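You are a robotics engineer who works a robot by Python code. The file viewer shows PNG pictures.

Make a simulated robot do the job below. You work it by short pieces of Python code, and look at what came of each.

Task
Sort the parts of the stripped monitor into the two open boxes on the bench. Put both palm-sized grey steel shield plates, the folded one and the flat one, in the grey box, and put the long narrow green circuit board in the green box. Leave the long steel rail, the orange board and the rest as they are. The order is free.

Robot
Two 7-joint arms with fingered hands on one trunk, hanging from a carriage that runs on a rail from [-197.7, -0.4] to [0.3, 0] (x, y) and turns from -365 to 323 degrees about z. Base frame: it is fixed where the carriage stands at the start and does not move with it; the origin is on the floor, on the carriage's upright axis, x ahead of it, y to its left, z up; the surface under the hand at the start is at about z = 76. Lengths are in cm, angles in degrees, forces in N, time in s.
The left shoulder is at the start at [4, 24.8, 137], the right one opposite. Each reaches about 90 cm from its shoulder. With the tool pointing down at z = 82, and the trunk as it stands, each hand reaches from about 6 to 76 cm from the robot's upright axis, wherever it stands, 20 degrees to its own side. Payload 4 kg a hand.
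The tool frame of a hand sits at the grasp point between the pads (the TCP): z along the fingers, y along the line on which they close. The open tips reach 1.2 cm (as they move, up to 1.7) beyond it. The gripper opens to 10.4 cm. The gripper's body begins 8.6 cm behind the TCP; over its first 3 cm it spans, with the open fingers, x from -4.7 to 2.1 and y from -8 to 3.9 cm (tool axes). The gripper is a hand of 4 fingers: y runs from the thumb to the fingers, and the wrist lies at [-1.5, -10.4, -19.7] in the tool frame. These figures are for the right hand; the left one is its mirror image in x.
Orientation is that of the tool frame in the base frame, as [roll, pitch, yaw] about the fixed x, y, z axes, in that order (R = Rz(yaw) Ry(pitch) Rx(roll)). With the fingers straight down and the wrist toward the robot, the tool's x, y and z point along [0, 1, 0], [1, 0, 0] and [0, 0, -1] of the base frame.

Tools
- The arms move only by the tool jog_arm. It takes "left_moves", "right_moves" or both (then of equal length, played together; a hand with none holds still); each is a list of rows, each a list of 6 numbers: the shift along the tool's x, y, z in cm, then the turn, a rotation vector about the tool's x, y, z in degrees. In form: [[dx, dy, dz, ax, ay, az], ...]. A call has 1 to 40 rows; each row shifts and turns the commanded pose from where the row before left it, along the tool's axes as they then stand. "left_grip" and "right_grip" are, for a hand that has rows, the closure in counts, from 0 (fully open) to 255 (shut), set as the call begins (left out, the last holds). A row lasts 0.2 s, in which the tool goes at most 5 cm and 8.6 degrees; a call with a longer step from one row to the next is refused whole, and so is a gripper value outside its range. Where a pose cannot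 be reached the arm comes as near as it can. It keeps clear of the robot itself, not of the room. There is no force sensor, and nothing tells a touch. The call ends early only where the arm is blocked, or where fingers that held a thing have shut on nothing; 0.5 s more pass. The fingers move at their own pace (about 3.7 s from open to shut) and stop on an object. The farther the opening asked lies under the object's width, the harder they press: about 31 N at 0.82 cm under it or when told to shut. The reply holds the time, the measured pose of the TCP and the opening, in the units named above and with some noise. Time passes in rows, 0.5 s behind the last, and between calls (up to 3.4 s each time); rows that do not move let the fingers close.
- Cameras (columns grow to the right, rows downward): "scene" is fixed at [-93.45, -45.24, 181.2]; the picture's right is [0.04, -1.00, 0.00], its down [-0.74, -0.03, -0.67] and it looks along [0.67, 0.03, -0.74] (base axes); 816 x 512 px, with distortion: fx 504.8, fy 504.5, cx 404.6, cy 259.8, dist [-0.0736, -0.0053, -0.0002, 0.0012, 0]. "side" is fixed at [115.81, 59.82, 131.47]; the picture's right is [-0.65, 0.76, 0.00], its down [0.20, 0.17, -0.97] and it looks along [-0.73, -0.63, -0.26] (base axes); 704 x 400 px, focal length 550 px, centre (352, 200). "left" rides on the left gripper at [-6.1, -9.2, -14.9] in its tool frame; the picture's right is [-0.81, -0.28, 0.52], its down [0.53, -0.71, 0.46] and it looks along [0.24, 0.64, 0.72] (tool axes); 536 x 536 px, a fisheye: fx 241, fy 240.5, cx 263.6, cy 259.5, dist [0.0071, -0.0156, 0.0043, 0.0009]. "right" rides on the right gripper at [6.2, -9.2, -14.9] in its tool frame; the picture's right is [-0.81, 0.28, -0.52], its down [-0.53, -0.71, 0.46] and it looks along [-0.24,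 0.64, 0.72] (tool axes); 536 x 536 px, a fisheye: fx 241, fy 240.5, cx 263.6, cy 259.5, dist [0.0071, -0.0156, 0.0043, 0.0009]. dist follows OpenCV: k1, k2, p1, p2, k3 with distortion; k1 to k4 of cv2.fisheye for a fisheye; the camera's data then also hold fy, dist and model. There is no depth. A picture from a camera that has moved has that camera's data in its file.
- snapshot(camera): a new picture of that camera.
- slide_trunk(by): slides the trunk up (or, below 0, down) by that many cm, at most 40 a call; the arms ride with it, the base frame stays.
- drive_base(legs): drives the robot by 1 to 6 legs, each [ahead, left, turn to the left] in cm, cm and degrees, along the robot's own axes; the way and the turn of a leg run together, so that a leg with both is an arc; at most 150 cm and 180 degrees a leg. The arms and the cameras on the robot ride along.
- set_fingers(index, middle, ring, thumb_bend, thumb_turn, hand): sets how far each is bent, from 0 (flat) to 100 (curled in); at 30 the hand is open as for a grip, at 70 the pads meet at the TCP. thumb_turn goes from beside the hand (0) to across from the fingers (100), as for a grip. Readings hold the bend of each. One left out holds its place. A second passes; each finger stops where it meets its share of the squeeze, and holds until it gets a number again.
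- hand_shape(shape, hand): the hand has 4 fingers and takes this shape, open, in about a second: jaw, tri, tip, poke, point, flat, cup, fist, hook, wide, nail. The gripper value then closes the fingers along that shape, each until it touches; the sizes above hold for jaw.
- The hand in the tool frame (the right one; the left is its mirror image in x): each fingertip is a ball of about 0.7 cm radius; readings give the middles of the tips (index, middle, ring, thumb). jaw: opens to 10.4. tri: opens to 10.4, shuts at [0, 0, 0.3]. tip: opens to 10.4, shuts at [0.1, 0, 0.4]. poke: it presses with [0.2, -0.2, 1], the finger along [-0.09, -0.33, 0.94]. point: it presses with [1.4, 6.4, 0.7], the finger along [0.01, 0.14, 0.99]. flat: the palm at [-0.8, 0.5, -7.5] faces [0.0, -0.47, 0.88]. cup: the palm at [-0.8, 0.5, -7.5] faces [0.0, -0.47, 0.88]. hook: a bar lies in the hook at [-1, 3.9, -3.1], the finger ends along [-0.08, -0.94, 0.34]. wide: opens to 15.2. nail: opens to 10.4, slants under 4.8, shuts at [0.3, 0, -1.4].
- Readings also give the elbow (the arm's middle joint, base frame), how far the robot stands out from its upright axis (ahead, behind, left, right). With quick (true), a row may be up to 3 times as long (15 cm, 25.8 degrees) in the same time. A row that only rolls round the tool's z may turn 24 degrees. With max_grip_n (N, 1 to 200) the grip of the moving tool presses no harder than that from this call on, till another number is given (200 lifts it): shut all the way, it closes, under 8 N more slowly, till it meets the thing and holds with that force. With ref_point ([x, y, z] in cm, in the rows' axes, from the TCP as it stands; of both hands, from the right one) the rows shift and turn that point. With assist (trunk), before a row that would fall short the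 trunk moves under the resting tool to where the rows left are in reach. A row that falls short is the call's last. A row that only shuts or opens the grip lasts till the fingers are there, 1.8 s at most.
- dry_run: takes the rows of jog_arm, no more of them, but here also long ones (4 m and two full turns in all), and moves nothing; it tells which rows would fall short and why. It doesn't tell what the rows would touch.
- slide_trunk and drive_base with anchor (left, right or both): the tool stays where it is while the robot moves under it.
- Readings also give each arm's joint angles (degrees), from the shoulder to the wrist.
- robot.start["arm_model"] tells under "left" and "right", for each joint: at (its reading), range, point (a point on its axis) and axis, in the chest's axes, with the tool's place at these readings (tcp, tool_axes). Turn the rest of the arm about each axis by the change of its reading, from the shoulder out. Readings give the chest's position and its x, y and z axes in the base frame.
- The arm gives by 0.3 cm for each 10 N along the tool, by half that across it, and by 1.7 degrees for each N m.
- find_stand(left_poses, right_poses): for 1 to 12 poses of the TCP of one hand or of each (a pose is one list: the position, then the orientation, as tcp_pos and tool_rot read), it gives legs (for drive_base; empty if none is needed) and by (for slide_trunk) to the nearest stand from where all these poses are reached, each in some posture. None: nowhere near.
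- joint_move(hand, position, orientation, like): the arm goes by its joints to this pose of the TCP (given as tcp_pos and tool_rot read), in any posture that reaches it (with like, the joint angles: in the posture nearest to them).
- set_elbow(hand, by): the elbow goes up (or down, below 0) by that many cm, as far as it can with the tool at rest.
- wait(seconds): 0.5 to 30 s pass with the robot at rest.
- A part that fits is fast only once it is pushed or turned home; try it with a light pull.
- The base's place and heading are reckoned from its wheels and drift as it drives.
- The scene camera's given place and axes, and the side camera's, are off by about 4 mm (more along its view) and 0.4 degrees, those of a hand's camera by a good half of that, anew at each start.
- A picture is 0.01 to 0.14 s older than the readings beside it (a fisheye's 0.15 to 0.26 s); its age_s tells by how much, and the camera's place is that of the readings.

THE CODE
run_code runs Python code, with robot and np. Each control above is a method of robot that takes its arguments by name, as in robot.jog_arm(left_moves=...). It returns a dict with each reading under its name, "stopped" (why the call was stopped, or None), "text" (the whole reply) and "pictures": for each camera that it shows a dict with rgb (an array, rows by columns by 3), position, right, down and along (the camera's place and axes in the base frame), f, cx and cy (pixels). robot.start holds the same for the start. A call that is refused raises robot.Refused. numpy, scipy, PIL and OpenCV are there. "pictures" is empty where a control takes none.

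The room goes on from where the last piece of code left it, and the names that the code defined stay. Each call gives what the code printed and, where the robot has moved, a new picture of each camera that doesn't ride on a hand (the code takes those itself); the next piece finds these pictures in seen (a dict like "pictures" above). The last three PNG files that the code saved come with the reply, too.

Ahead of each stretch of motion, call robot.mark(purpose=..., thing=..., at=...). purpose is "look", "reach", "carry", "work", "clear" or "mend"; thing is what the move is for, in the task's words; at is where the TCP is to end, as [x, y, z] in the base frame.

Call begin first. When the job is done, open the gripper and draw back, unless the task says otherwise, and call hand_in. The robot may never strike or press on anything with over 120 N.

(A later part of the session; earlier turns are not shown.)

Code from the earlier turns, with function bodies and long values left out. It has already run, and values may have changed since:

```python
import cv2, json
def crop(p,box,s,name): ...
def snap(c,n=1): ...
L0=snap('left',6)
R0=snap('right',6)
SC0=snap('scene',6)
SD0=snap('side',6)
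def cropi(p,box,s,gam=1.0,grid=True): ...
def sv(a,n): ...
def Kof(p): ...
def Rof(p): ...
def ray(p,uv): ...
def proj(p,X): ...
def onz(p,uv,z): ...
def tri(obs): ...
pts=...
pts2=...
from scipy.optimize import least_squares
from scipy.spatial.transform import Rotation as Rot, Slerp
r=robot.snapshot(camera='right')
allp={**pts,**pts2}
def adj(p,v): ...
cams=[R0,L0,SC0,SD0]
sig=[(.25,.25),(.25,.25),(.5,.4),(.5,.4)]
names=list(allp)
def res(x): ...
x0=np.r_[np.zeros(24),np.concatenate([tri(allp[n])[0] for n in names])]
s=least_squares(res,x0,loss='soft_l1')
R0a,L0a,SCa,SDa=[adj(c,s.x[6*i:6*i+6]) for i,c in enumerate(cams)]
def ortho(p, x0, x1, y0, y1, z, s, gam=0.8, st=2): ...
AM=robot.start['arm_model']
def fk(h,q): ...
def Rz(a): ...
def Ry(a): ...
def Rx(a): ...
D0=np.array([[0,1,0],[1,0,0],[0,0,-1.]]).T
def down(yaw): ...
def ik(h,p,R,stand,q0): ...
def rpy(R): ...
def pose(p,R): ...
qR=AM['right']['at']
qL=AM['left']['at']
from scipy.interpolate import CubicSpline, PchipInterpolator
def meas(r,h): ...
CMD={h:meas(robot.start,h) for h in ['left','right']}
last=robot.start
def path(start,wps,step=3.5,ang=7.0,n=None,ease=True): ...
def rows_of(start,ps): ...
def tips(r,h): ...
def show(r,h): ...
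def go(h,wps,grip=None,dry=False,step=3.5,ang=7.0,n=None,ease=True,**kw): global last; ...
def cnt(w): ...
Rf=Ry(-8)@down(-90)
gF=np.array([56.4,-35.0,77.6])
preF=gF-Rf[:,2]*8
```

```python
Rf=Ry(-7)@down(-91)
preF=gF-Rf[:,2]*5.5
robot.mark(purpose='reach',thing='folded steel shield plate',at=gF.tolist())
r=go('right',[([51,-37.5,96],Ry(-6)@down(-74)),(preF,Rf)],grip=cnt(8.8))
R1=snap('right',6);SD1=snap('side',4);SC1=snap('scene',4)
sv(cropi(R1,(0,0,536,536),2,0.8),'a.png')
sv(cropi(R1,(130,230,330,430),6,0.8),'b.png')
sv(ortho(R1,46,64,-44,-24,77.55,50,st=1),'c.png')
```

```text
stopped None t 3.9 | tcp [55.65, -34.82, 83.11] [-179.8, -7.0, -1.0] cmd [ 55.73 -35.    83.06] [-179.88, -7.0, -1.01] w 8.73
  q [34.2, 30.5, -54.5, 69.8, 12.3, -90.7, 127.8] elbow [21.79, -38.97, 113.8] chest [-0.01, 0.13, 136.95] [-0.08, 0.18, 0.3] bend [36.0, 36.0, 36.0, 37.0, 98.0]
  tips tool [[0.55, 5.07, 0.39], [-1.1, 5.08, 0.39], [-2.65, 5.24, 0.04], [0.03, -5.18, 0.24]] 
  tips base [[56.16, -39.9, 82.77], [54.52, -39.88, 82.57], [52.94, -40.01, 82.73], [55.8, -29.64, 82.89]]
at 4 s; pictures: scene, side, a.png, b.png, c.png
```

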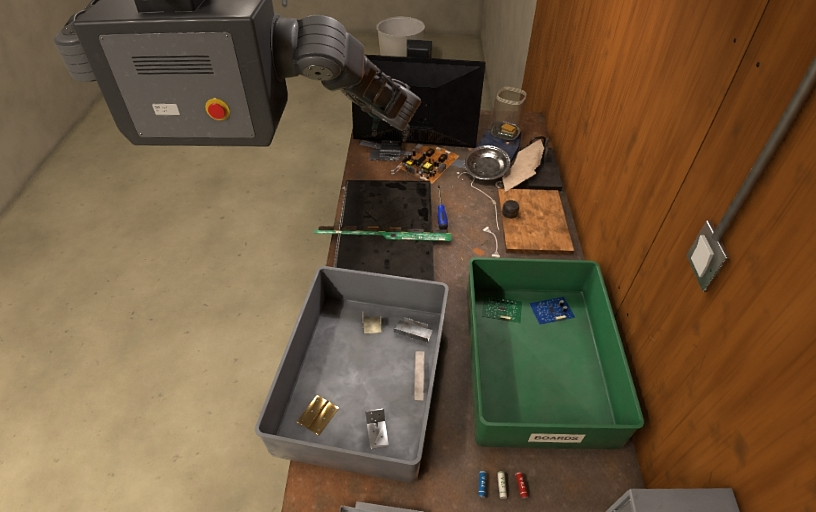

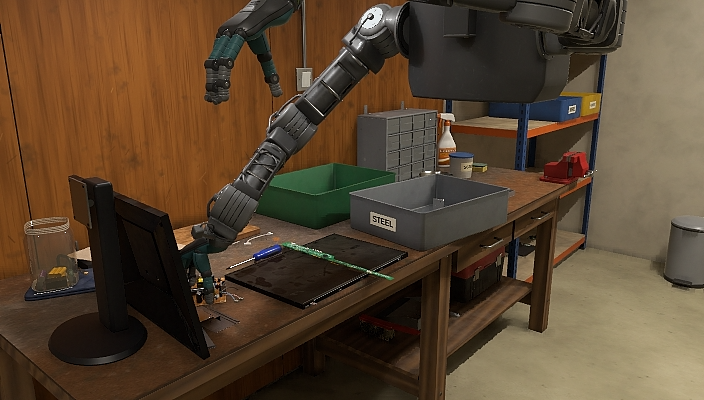

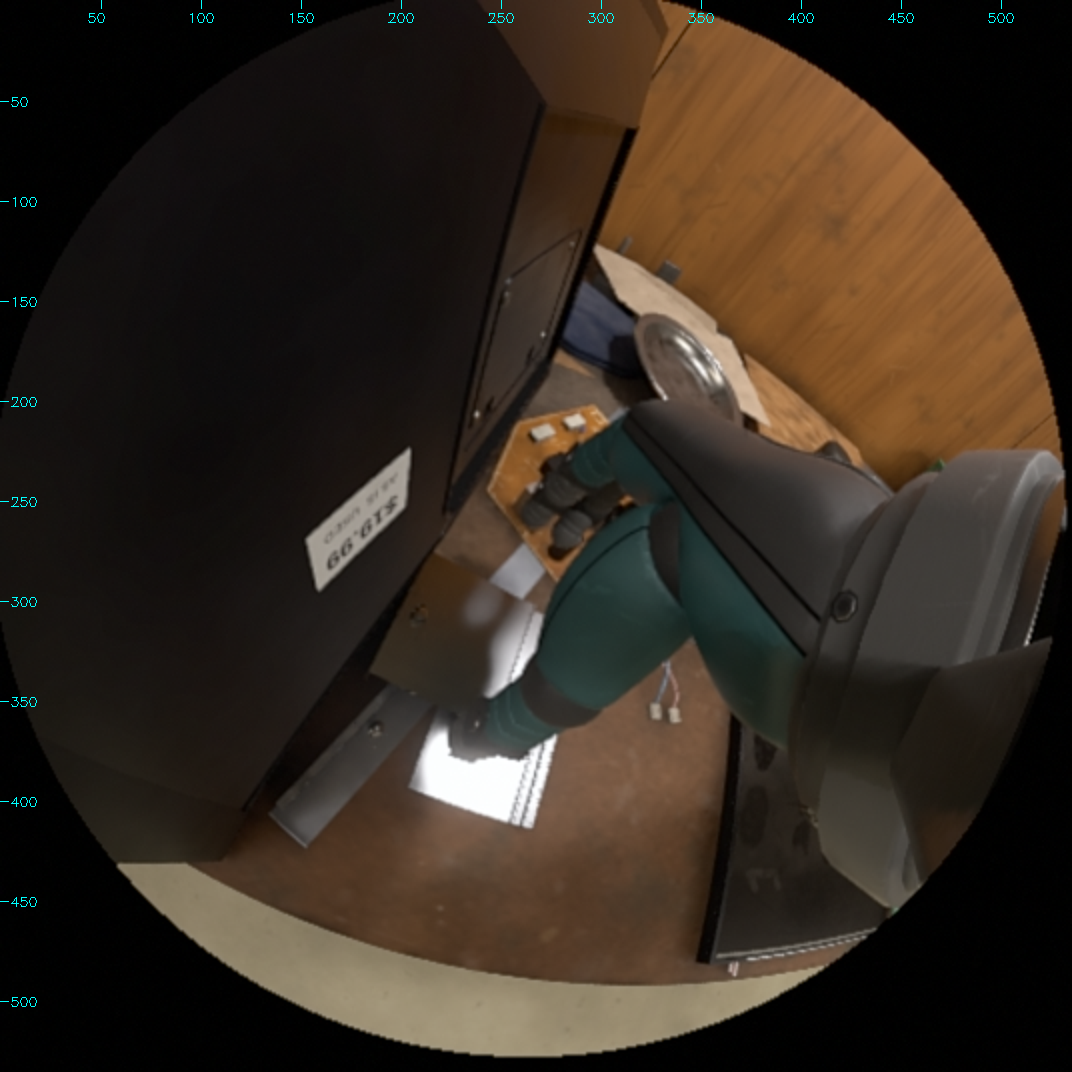

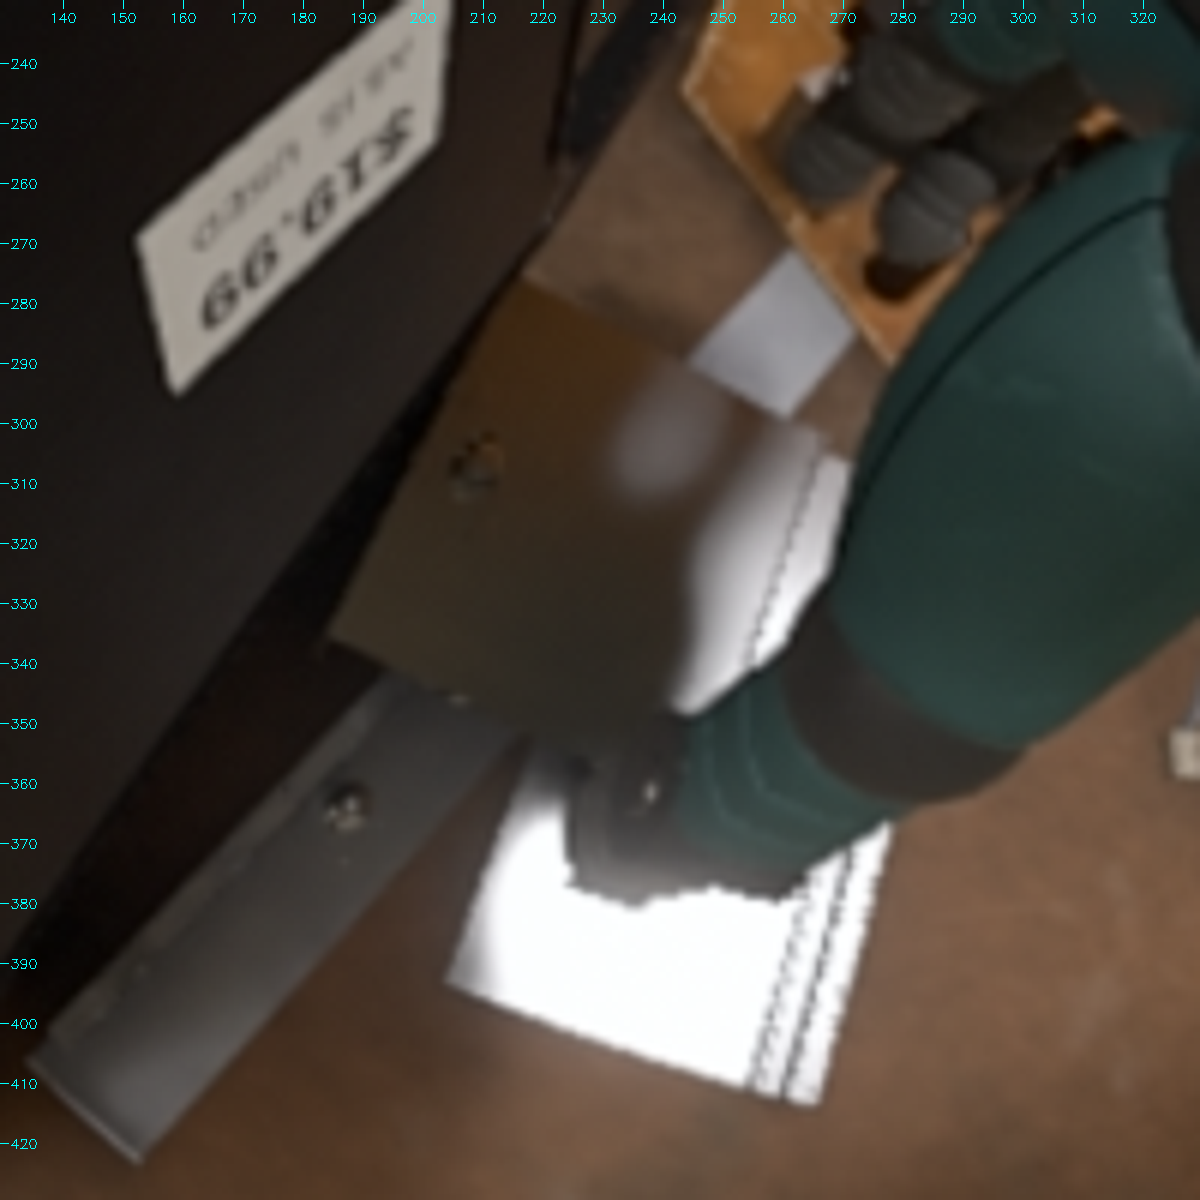

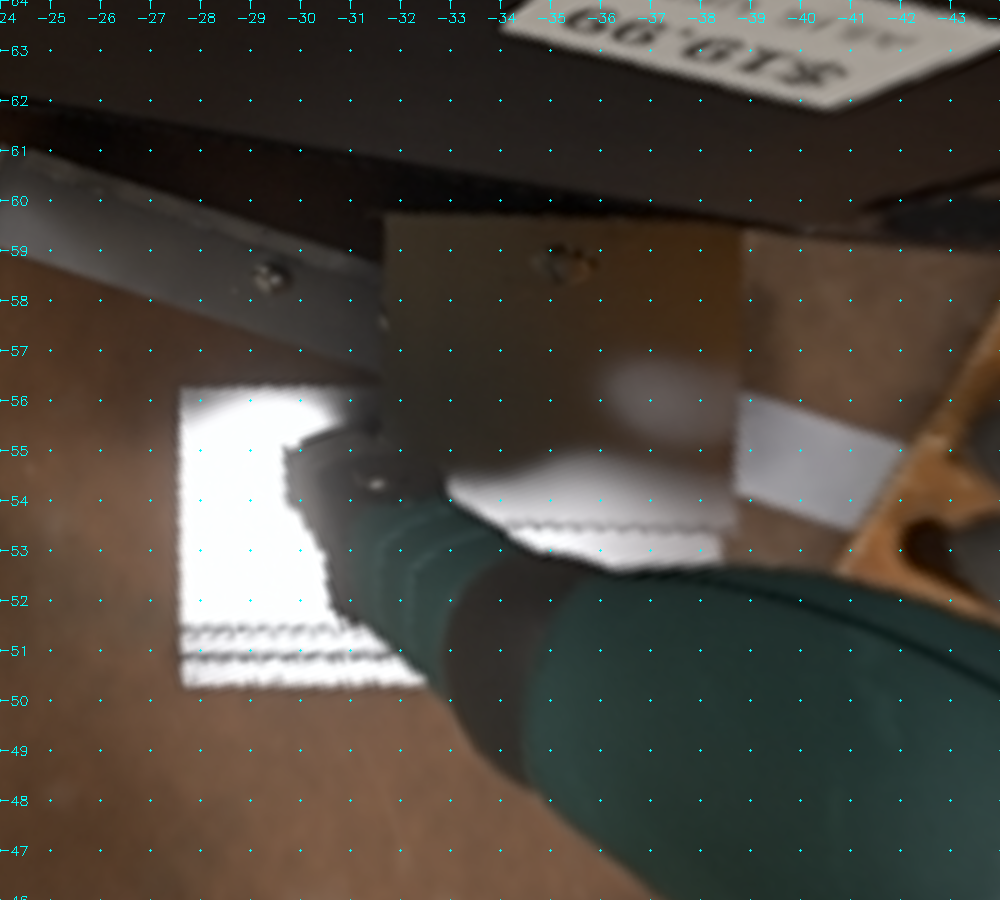

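```python
print(proj(R1,tips(r,'right')))
def adjc(p,v):  # offset in camera frame
    q=dict(p);Rc=Rof(p);Rn=Rc@Rot.from_rotvec(np.radians(v[3:6])).as_matrix()
    q['position']=p['position']+Rc@v[:3];q['right'],q['down'],q['along']=Rn.T
    return q
def BA(views,points,fixed=[]):
    # views: list of (pic,group)
    gs=sorted({g for _,g in views});sg={'right':(.25,.25),'left':(.25,.25),'scene':(.5,.4),'side':(.5,.4)}
    nm=list(points);nv=len(views);o1=6*len(gs);o2=o1+6*nv
    def cams_(x): return {id(p):adj(adjc(p,x[6*gs.index(g):6*gs.index(g)+6]),x[o1+6*i:o1+6*i+6]) for i,(p,g) in enumerate(views)}
    def res(x):
        cs=cams_(x);out=[]
        for i,g in enumerate(gs): out+=list(x[6*i:6*i+3]/sg[g][0])+list(x[6*i+3:6*i+6]/sg[g][1])
        out+=list(x[o1:o2]/0.08)
        for j,n in enumerate(nm):
            for p,uv in points[n]: out+=list((proj(cs[id(p)],x[o2+3*j:o2+3*j+3])[0]-uv)/0.6)
        for p,X,uv,sd in fixed: out+=list((proj(cs[id(p)],X)[0]-uv)/sd)
        return np.array(out)
    s=least_squares(res,np.r_[np.zeros(o2),np.concatenate([tri(points[n])[0] for n in nm])],loss='soft_l1')
    print('cost',s.cost);V={g:s.x[6*i:6*i+6] for i,g in enumerate(gs)};print(V)
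    X={n:s.x[o2+3*j:o2+3*j+3] for j,n in enumerate(nm)}
    for n in nm: print(n,X[n])
    return V,X,cams_(s.x)
P2={k:list(v) for k,v in allp.items()}
P2['flat near-left'].append((R1,(266,413.5)));P2['flat far-left'].append((R1,(203.8,393.3)))
P2['fold far-left'].append((R1,(184,335.5)));P2['fold far-right'].append((R1,(216.3,275.5)))
P2['rail end near'].append((R1,(152.5,423.5)))
P2['rail rivet']=[(R1,(187,364)),(R0,(136,249.5)),(L0,(454.3,325.3))]
P2['fold rivet']=[(R1,(209,307)),(R0,(156.8,257)),(L0,(470,310.3))]
P2['label a']=[(R1,(152,268.5)),(R0,(157.5,204.5)),(L0,(457.3,294))]
P2['label b']=[(R1,(159,295.7)),(R0,(153,214)),(L0,(456,300.3))]
P2['label c']=[(R1,(203,254)),(R0,(165.7,225.7)),(L0,(470.5,294))]
P2['plug1']=[(R1,(327,355)),(R0,(126,315)),(L0,(499,356.5))]
P2['plug2']=[(R1,(336.7,357)),(R0,(123.3,321)),(L0,(502,360.5))]
T1=tips(r,'right')
V,X,CS=BA([(R0,'right'),(R1,'right'),(L0,'left'),(SC0,'scene'),(SD0,'side')],P2,[(R1,T1[0],(268,256.5),1.5),(R1,T1[1],(283,265.5),1.5)])
sv(cropi(R1,(170,230,300,380),8,0.55),'a.png')
sv(cropi(SD1,(170,230,260,350),9,0.6),'b.png')
```

```text
[[268.32 256.26]
 [282.83 265.82]
 [298.43 271.64]
 [235.5  366.88]]
cost 30.826471782766188
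{'left': array([ 0.12,  0.07, -0.12, -0.08,  0.17, -0.02]), 'right': array([-0.04, -0.03, -0.12, -0.19,  0.19,  0.11]), 'scene': array([ 0.26, -0.21,  0.32,  0.31,  0.2 ,  0.31]), 'side': array([ 0.44, -0.18, -0.13,  0.08,  0.03,  0.11])}
flat near-left [ 49.7  -27.67  76.27]
flat far-left [ 56.01 -27.59  76.21]
flat near-right [ 49.78 -38.05  76.21]
fold far-left [ 59.75 -31.52  77.85]
fold far-right [ 59.43 -38.54  78.  ]
rail end near [ 59.24 -23.15  76.41]
cover corner [ 62.28 -20.93  76.53]
orange corner [ 45.93 -37.54  76.61]
board thin far [ 13.57 -14.63  77.56]
board thin near [ 11.73 -14.62  77.61]
board wide far [ 13.13 -54.98  77.67]
board wide near [ 10.04 -55.    77.71]
chip [ 11.71 -38.16  77.79]
panel far-left [ 36.83 -21.39  77.45]
panel far-right [ 37.51 -48.98  77.23]
rail rivet [ 58.4  -29.61  76.06]
fold rivet [ 58.76 -35.07  77.94]
label a [ 62.43 -30.24  89.44]
label b [ 61.95 -30.28  86.87]
label c [ 60.98 -33.92  86.92]
plug1 [ 43.82 -36.21  76.24]
plug2 [ 42.37 -36.38  76.33]
at 4 s; pictures: a.png, b.png
```

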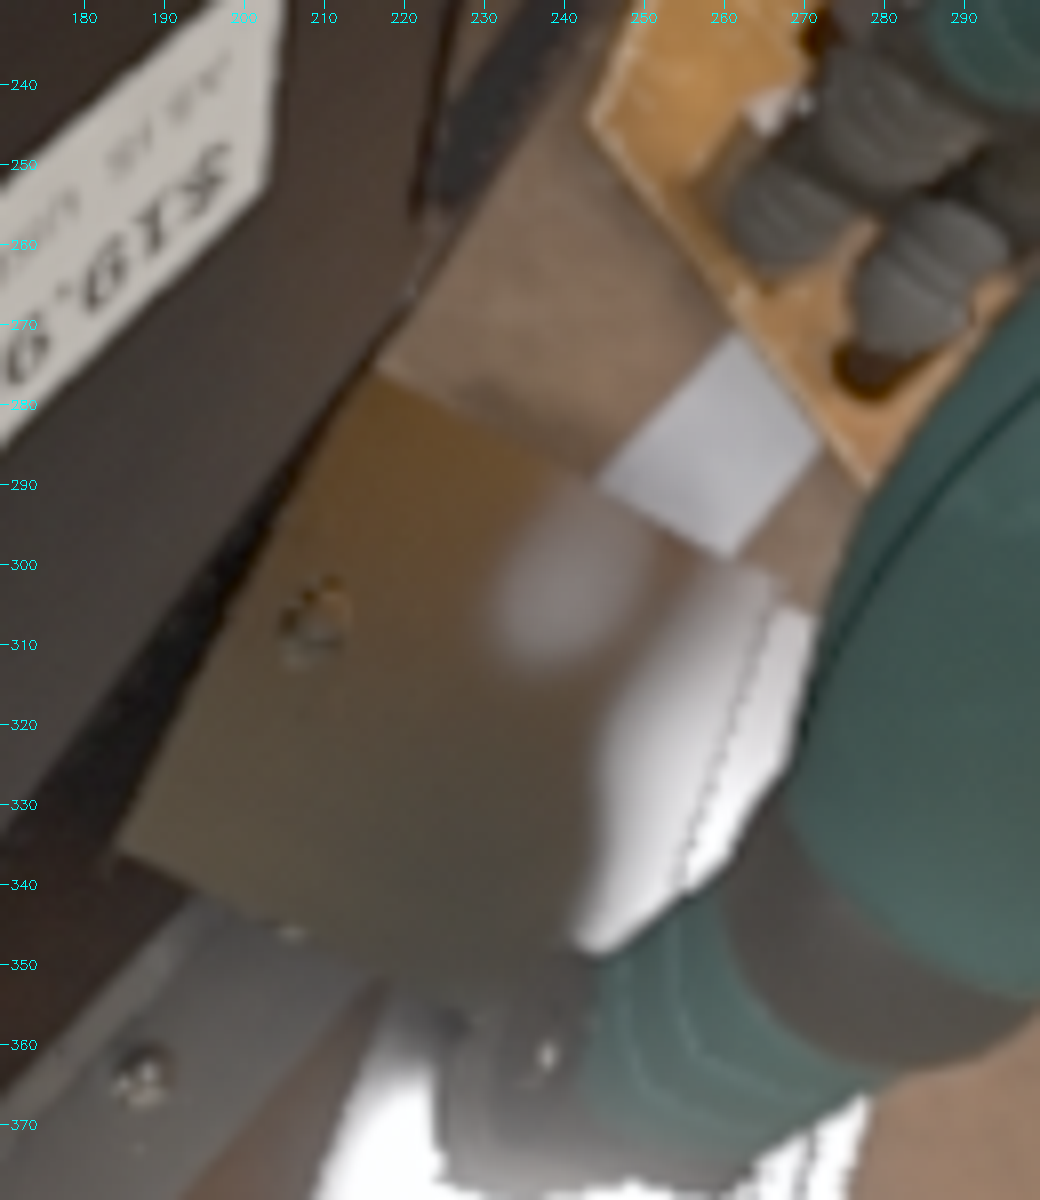

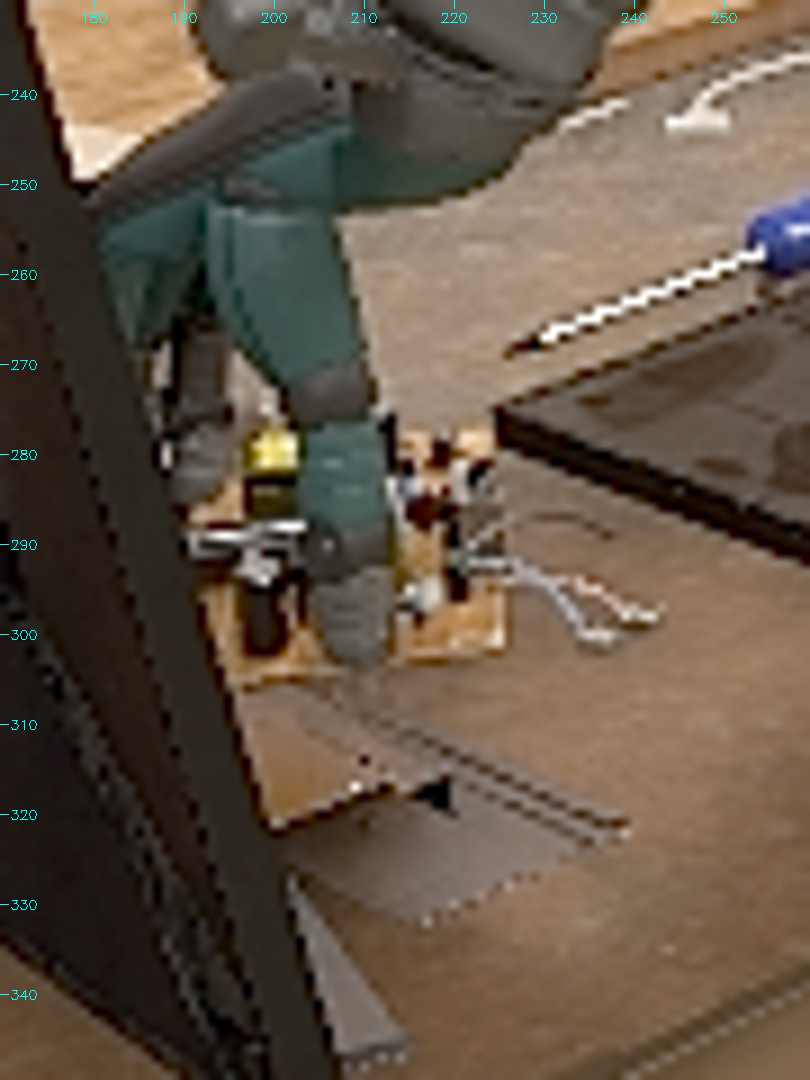

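```python
gF=np.array([56.35,-35.05,77.7])
robot.mark(purpose='reach',thing='folded steel shield plate',at=gF.tolist())
r=go('right',[(gF,Rf)],step=1.6)
R2=snap('right',3);SD2=snap('side',3)
def grip(h,g,n=1,**kw):
    global last
    r=robot.jog_arm(**{h+'_moves':[[0]*6]*n,h+'_grip':int(g)},**kw);last=r;show(r,h);return r
if not r['stopped']:
    r=grip('right',255,max_grip_n=10)
R3=snap('right',3);SD3=snap('side',3)
sv(np.hstack([cropi(R2,(180,220,330,400),5,0.6),cropi(R3,(180,220,330,400),5,0.6)]),'a.png')
sv(np.hstack([cropi(SD2,(175,270,255,350),9,0.6),cropi(SD3,(175,270,255,350),9,0.6)]),'b.png')
print(r['text'])
```

```text
stopped None t 5.4 | tcp [56.19, -34.9, 77.78] [-179.8, -7.0, -0.9] cmd [ 56.35 -35.05  77.7 ] [-179.88, -7.0, -1.01] w 8.73
  q [34.7, 24.1, -55.4, 55.5, 9.6, -81.7, 128.1] elbow [22.75, -35.71, 112.71] chest [-0.01, 0.13, 136.95] [-0.08, 0.18, 0.3] bend [36.0, 36.0, 36.0, 37.0, 98.0]
  tips tool [[0.55, 5.07, 0.39], [-1.1, 5.08, 0.39], [-2.65, 5.24, 0.04], [0.03, -5.18, 0.24]] 
  tips base [[56.71, -39.98, 77.44], [55.07, -39.96, 77.24], [53.48, -40.1, 77.4], [56.33, -29.72, 77.56]]
stopped None t 7.3 | tcp [56.2, -34.9, 77.79] [-179.8, -7.0, -0.9] cmd [ 56.35 -35.05  77.7 ] [-179.88, -7.0, -1.01] w 5.57
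  q [34.7, 24.1, -55.4, 55.5, 9.6, -81.7, 128.2] elbow [22.75, -35.71, 112.71] chest [-0.01, 0.13, 136.95] [-0.08, 0.18, 0.3] bend [46.0, 52.0, 47.0, 49.0, 100.0]
  tips tool [[0.57, 3.8, 0.41], [-1.16, 3.06, 0.38], [-2.79, 3.77, -0.06], [0.01, -3.65, 0.28]] 
  tips base [[56.76, -38.71, 77.44], [55.05, -37.94, 77.26], [53.37, -38.63, 77.5], [56.3, -31.25, 77.53]]
clock: 7.3
left_tcp_pos: [63.41, -4.53, 126.23]
left_tool_rot: [179.9, 0.1, 90.0]
left_gripper_width: 10.38
left_shape: jaw
left_bend: [30.0, 30.0, 30.0, 30.0, 97.0]
left_fingertips: [[-0.56, 5.76, 0.35], [1.14, 5.92, 0.38], [2.82, 6.05, 0.05], [-0.07, -5.94, 0.23]]
left_joint angles: [94.2, 9.8, -81.5, 75.8, 58.2, -84.3, 65.2]
left_elbow: [36.58, 27.35, 139.7]
right_tcp_pos: [56.2, -34.9, 77.79]
right_tool_rot: [-179.8, -7.0, -0.9]
right_gripper_width: 5.57
right_shape: jaw
right_bend: [46.0, 52.0, 47.0, 49.0, 100.0]
right_fingertips: [[0.57, 3.8, 0.41], [-1.16, 3.06, 0.38], [-2.79, 3.77, -0.06], [0.01, -3.65, 0.28]]
right_joint angles: [34.7, 24.1, -55.4, 55.5, 9.6, -81.7, 128.2]
right_elbow: [22.75, -35.71, 112.71]
right joints allow a turn about the tool's z of: [40.0, -180.0]
trunk travel left (down, up): [-65.2, 11.1]
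robot x, y, heading: [-0.08, 0.18, 0.3]
stands out: [71.1, 9.4, 34.5, 43.8]
chest position: [-0.01, 0.13, 136.95]
chest axes: [[1.0, 0.0, 0.0], [0.0, 1.0, 0.0], [0.0, 0.0, 1.0]]
at 7 s; pictures: scene, side, a.png, b.png
```

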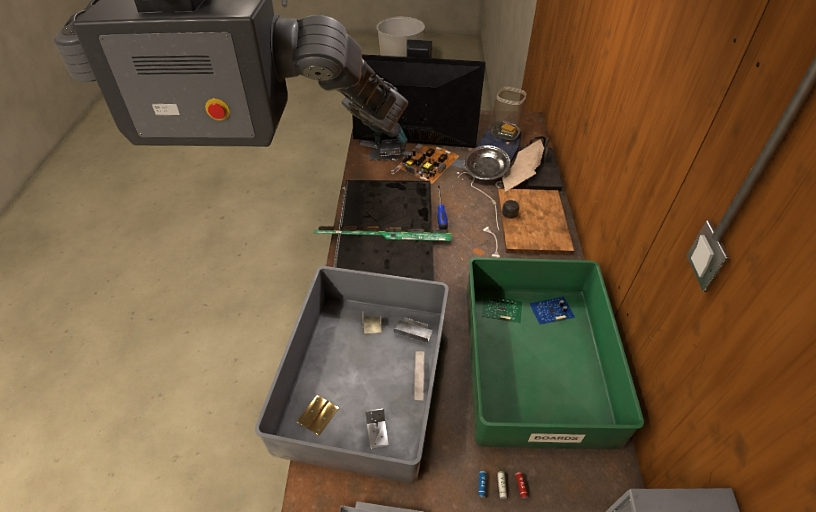

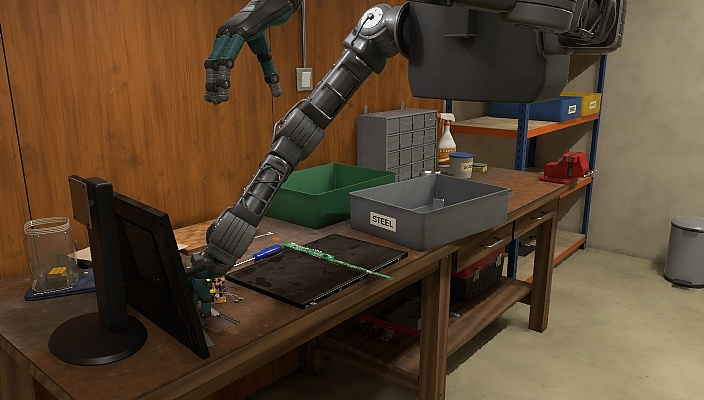

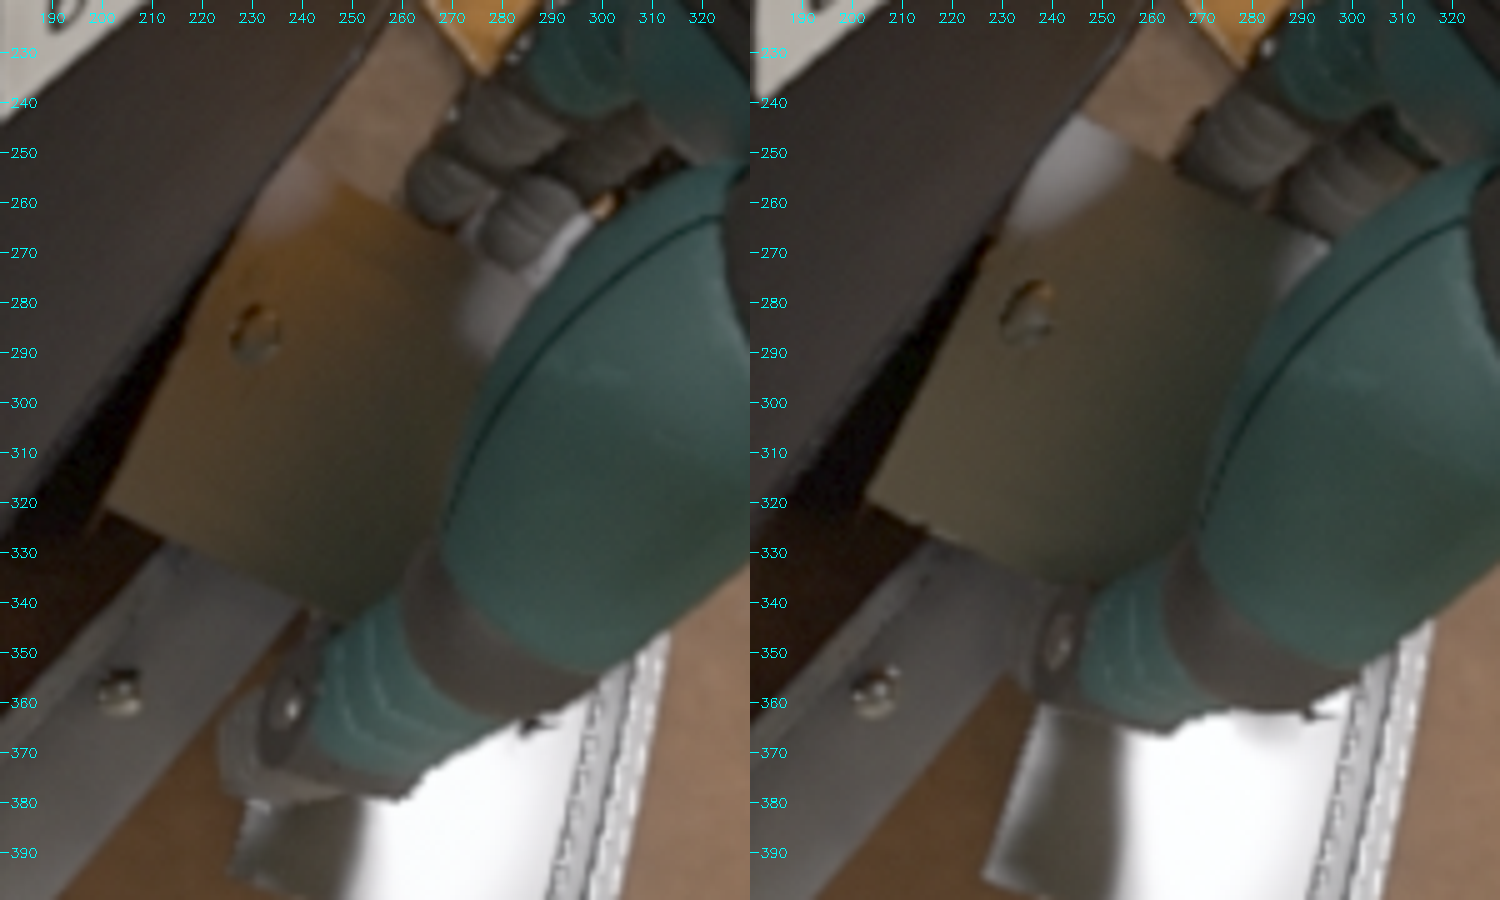

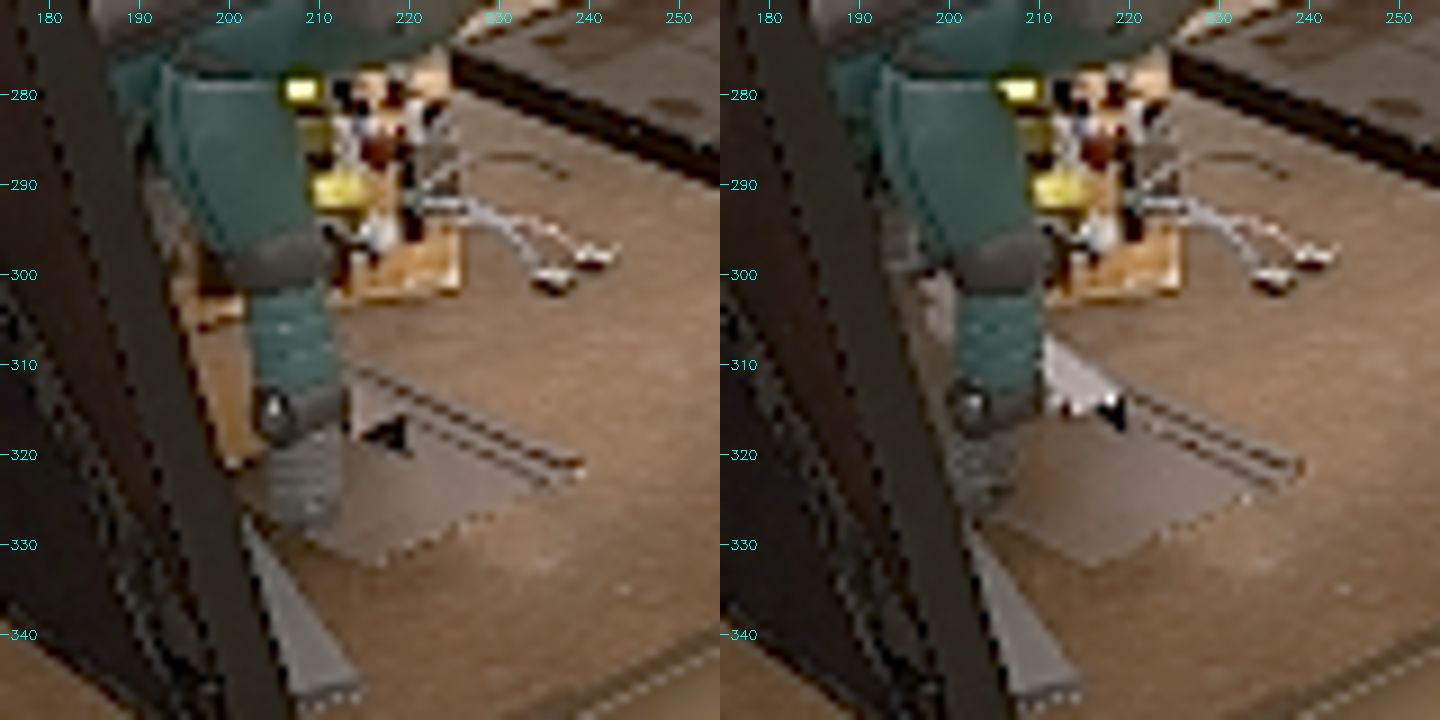

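```python
pF=np.array([-34.,-38.,78.3])
robot.mark(purpose='carry',thing='folded steel shield plate',at=pF.tolist())
def go2(h,segs,grip=None,dry=False,**kw):
    global last
    ps=segs;rows=rows_of(CMD[h],ps)
    print('rows',len(rows),'max',np.max([np.linalg.norm(x[:3]) for x in rows]).round(2),np.max([np.linalg.norm(x[3:]) for x in rows]).round(2))
    if dry: print(robot.dry_run(**{h+'_moves':rows})['text']);return
    a={h+'_moves':rows,**kw}
    if grip is not None: a[h+'_grip']=int(grip)
    r=robot.jog_arm(**a);last=r
    CMD[h]=ps[-1] if not r['stopped'] else meas(r,h)
    show(r,h)
    if r['stopped']: print(r['text'])
    return r
def timed(start,wps):
    # wps: (pos,R,rows to get there); smooth in time, at rest at both ends
    t=np.r_[0,np.cumsum([w[2] for w in wps])].astype(float)
    P=np.array([start[0]]+[np.array(w[0],float) for w in wps]);Rs=Rot.from_matrix([start[1]]+[w[1] for w in wps])
    tt=np.r_[-1,t,t[-1]+1];f=PchipInterpolator(tt,np.vstack([P[0],P,P[-1]]))
    a=np.r_[0,np.cumsum((Rs[:-1].inv()*Rs[1:]).magnitude()+1e-6)];g=PchipInterpolator(tt,np.r_[0,a,a[-1]]);sl=Slerp(a,Rs)
    return [(f(x),sl(float(np.clip(g(x),0,a[-1]))).as_matrix()) for x in np.arange(1,t[-1]+.5)]
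ps=timed(CMD['right'],[([55.9,-35,80],Rf,4),([50,-34.8,87],Rz(8)@Rf,4),([30,-35.5,93],Rz(50)@Rf,8)])
go2('right',ps,dry=True)
r=go2('right',ps)
R4=snap('right',6);SD4=snap('side',6);SC4=snap('scene',6);L4=snap('left',6)
sv(cropi(R4,(100,100,400,420),4,0.7),'a.png')
sv(np.hstack([cropi(SD4,(180,285,260,355),10,0.7),cropi(L4,(430,295,510,365),10,1.2)]),'b.png')
sv(cropi(SD4,(220,130,360,240),7,0.7),'c.png')
```

```text
rows 16 max 3.49 7.24
every row is in reach
right fingertips at the last pose, as now bent (base frame): [[33.1, -37.3, 92.7], [31.5, -38.2, 92.5], [30.9, -39.9, 92.7], [27.1, -32.9, 92.8]]
rows 16 max 3.49 7.24
stopped None t 10.9 | tcp [29.84, -35.25, 93.13] [-179.5, -7.3, 49.0] cmd [ 30.  -35.5  93. ] [-179.88, -7.0, 48.99] w 5.49
  q [4.2, 87.0, -61.5, 139.0, -0.7, -70.0, 126.9] elbow [6.13, -57.15, 132.85] chest [-0.0, 0.05, 136.95] [-0.07, 0.18, 0.3] bend [46.0, 52.0, 49.0, 49.0, 100.0]
  tips tool [[0.57, 3.8, 0.41], [-1.13, 3.01, 0.41], [-2.87, 3.47, 0.09], [0.17, -3.63, 0.34]] 
  tips base [[33.11, -37.27, 92.76], [31.41, -38.03, 92.55], [30.6, -39.66, 92.65], [27.23, -32.71, 92.85]]
at 11 s; pictures: scene, side, a.png, b.png, c.png
```

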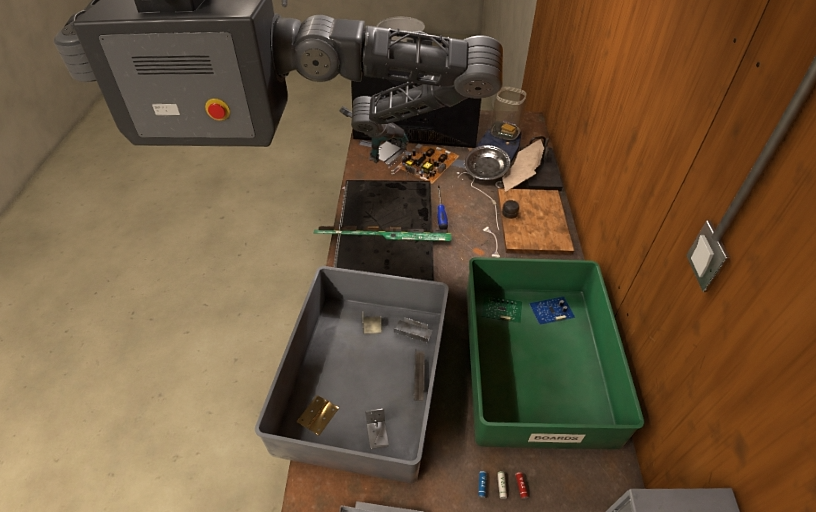

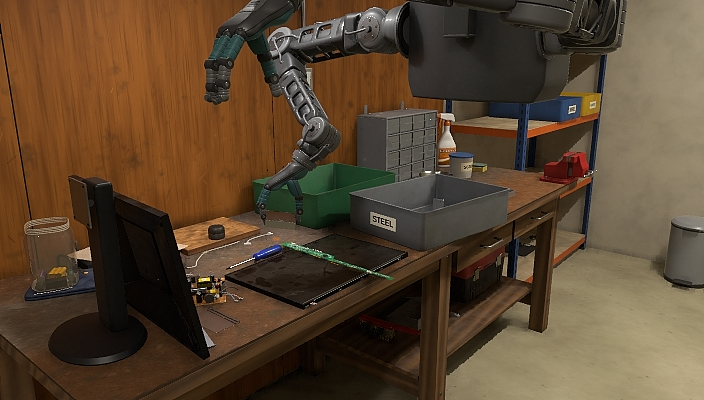

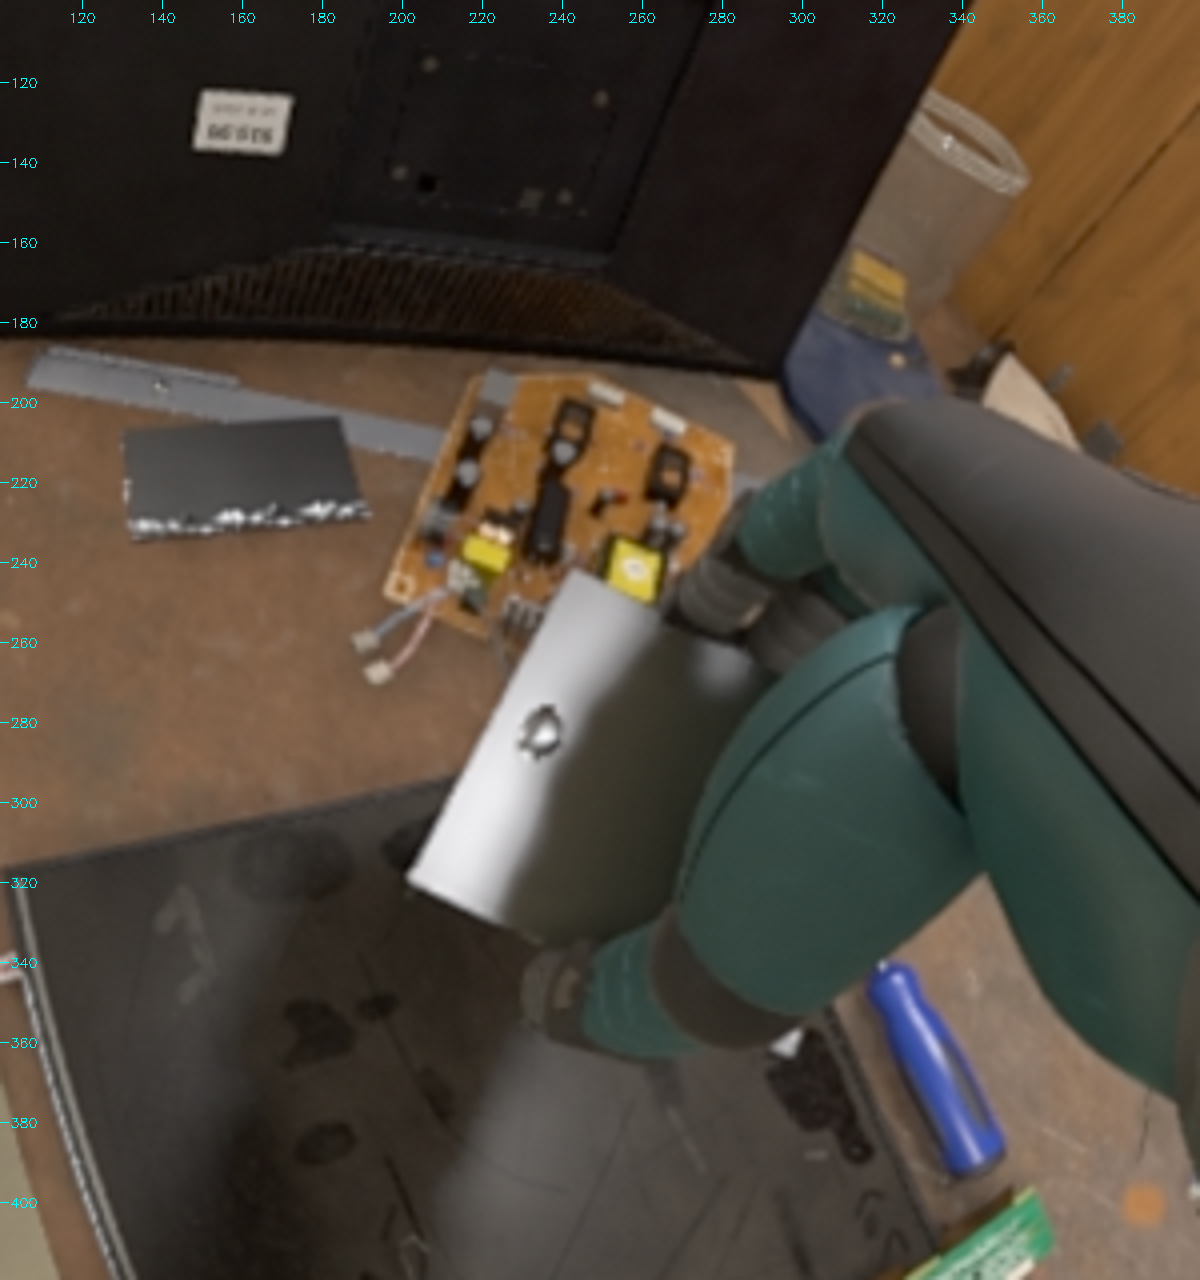

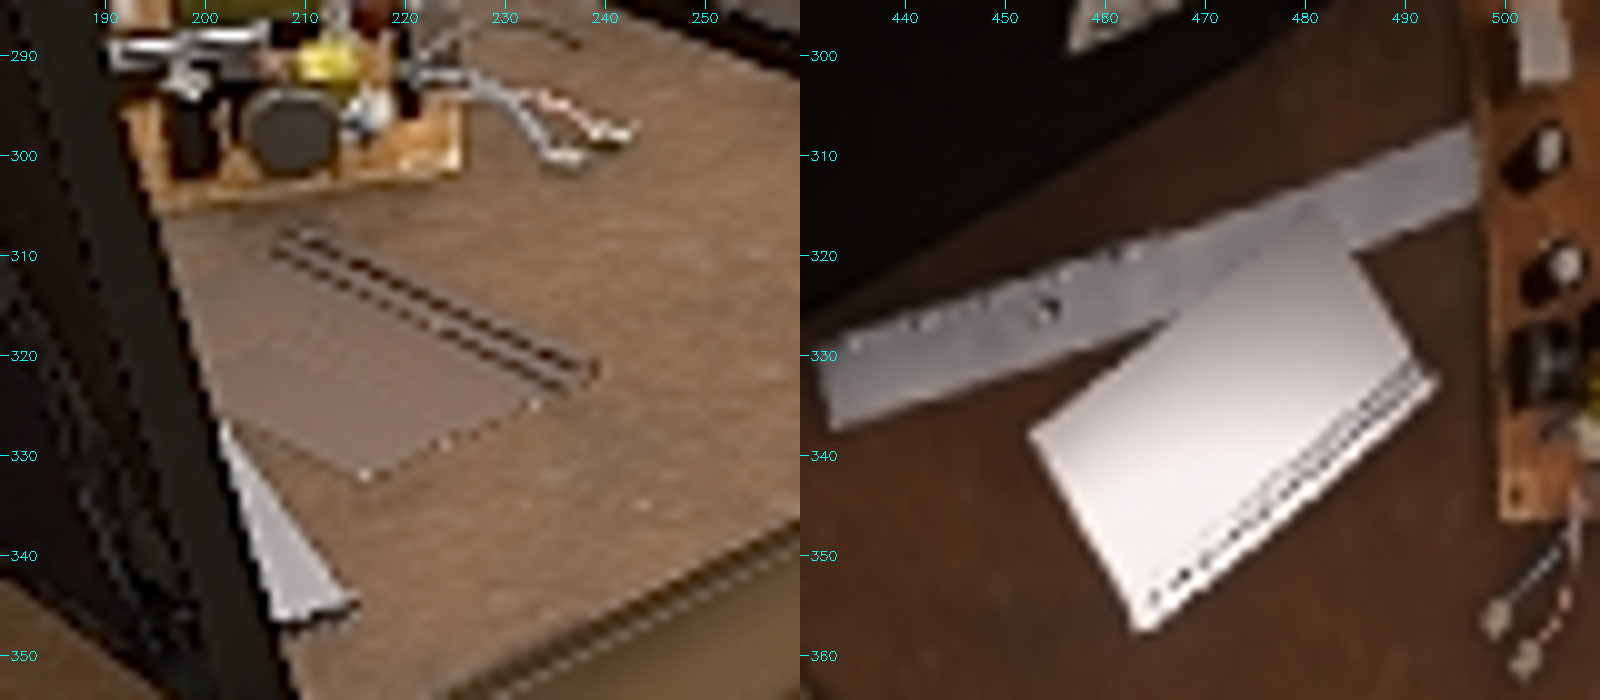

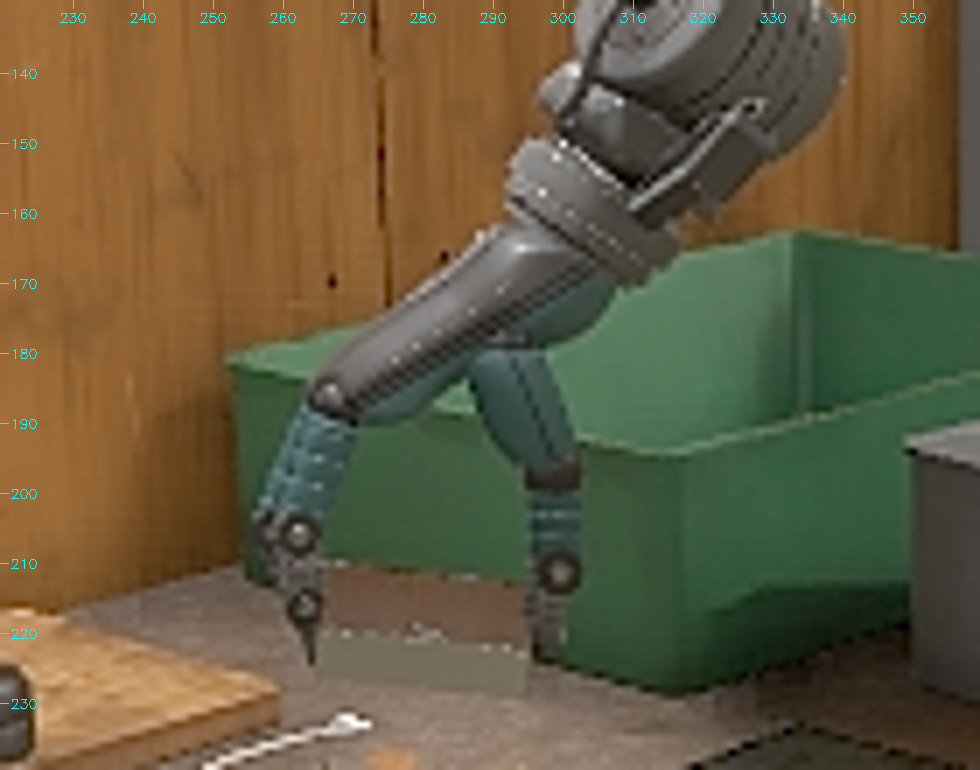

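```python
r=robot.drive_base(legs=[[-10,0,0],[0,0,-70]],anchor='left');last=r
print(r['text'])
R5=snap('right',4);SD5=snap('side',4);SC5=snap('scene',4);L5=snap('left',4)
sv(cropi(R5,(0,0,536,536),2,0.8),'a.png')
sv(np.hstack([ortho(adjc(R5,V['right']),-58,-8,-56,-12,76.4,16,st=5),ortho(adjc(SC0,V['scene']),-58,-8,-56,-12,76.4,16,st=5)]),'b.png')
sv(np.hstack([ortho(adjc(c,V['left']),44,66,-48,-18,76.2,26) for c in (L4,L5)]),'c.png')
```

```text
clock: 23.4
left_tcp_pos: [63.47, -4.27, 126.12]
left_tool_rot: [179.9, 0.1, 90.4]
left_gripper_width: 10.38
left_shape: jaw
left_bend: [30.0, 30.0, 30.0, 30.0, 97.0]
left_fingertips: [[-0.56, 5.76, 0.35], [1.14, 5.92, 0.38], [2.82, 6.05, 0.05], [-0.07, -5.94, 0.23]]
left_joint angles: [94.3, 119.7, -78.0, 118.3, 61.3, -89.9, 64.8]
left_elbow: [37.97, 27.85, 136.71]
right_tcp_pos: [-32.91, -40.19, 93.08]
right_tool_rot: [-179.4, -7.2, -21.0]
right_gripper_width: 5.42
right_shape: jaw
right_bend: [47.0, 52.0, 50.0, 50.0, 100.0]
right_fingertips: [[0.61, 3.71, 0.39], [-1.13, 3.01, 0.41], [-2.62, 3.42, -0.03], [0.0, -3.57, 0.31]]
right_joint angles: [4.2, 87.1, -61.5, 138.9, -0.6, -69.9, 127.0]
right_elbow: [-61.47, -25.12, 132.84]
trunk travel left (down, up): [-65.1, 11.2]
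robot x, y, heading: [-9.83, 0.16, -70.0]
stands out: [34.9, 16.5, 75.2, 64.1]
chest position: [-10.02, -0.01, 136.99]
chest axes: [[0.3456, -0.9384, 0.0], [0.9384, 0.3456, 0.0001], [-0.0001, 0.0, 1.0]]
at 23 s; pictures: scene, side, a.png, b.png, c.png
```

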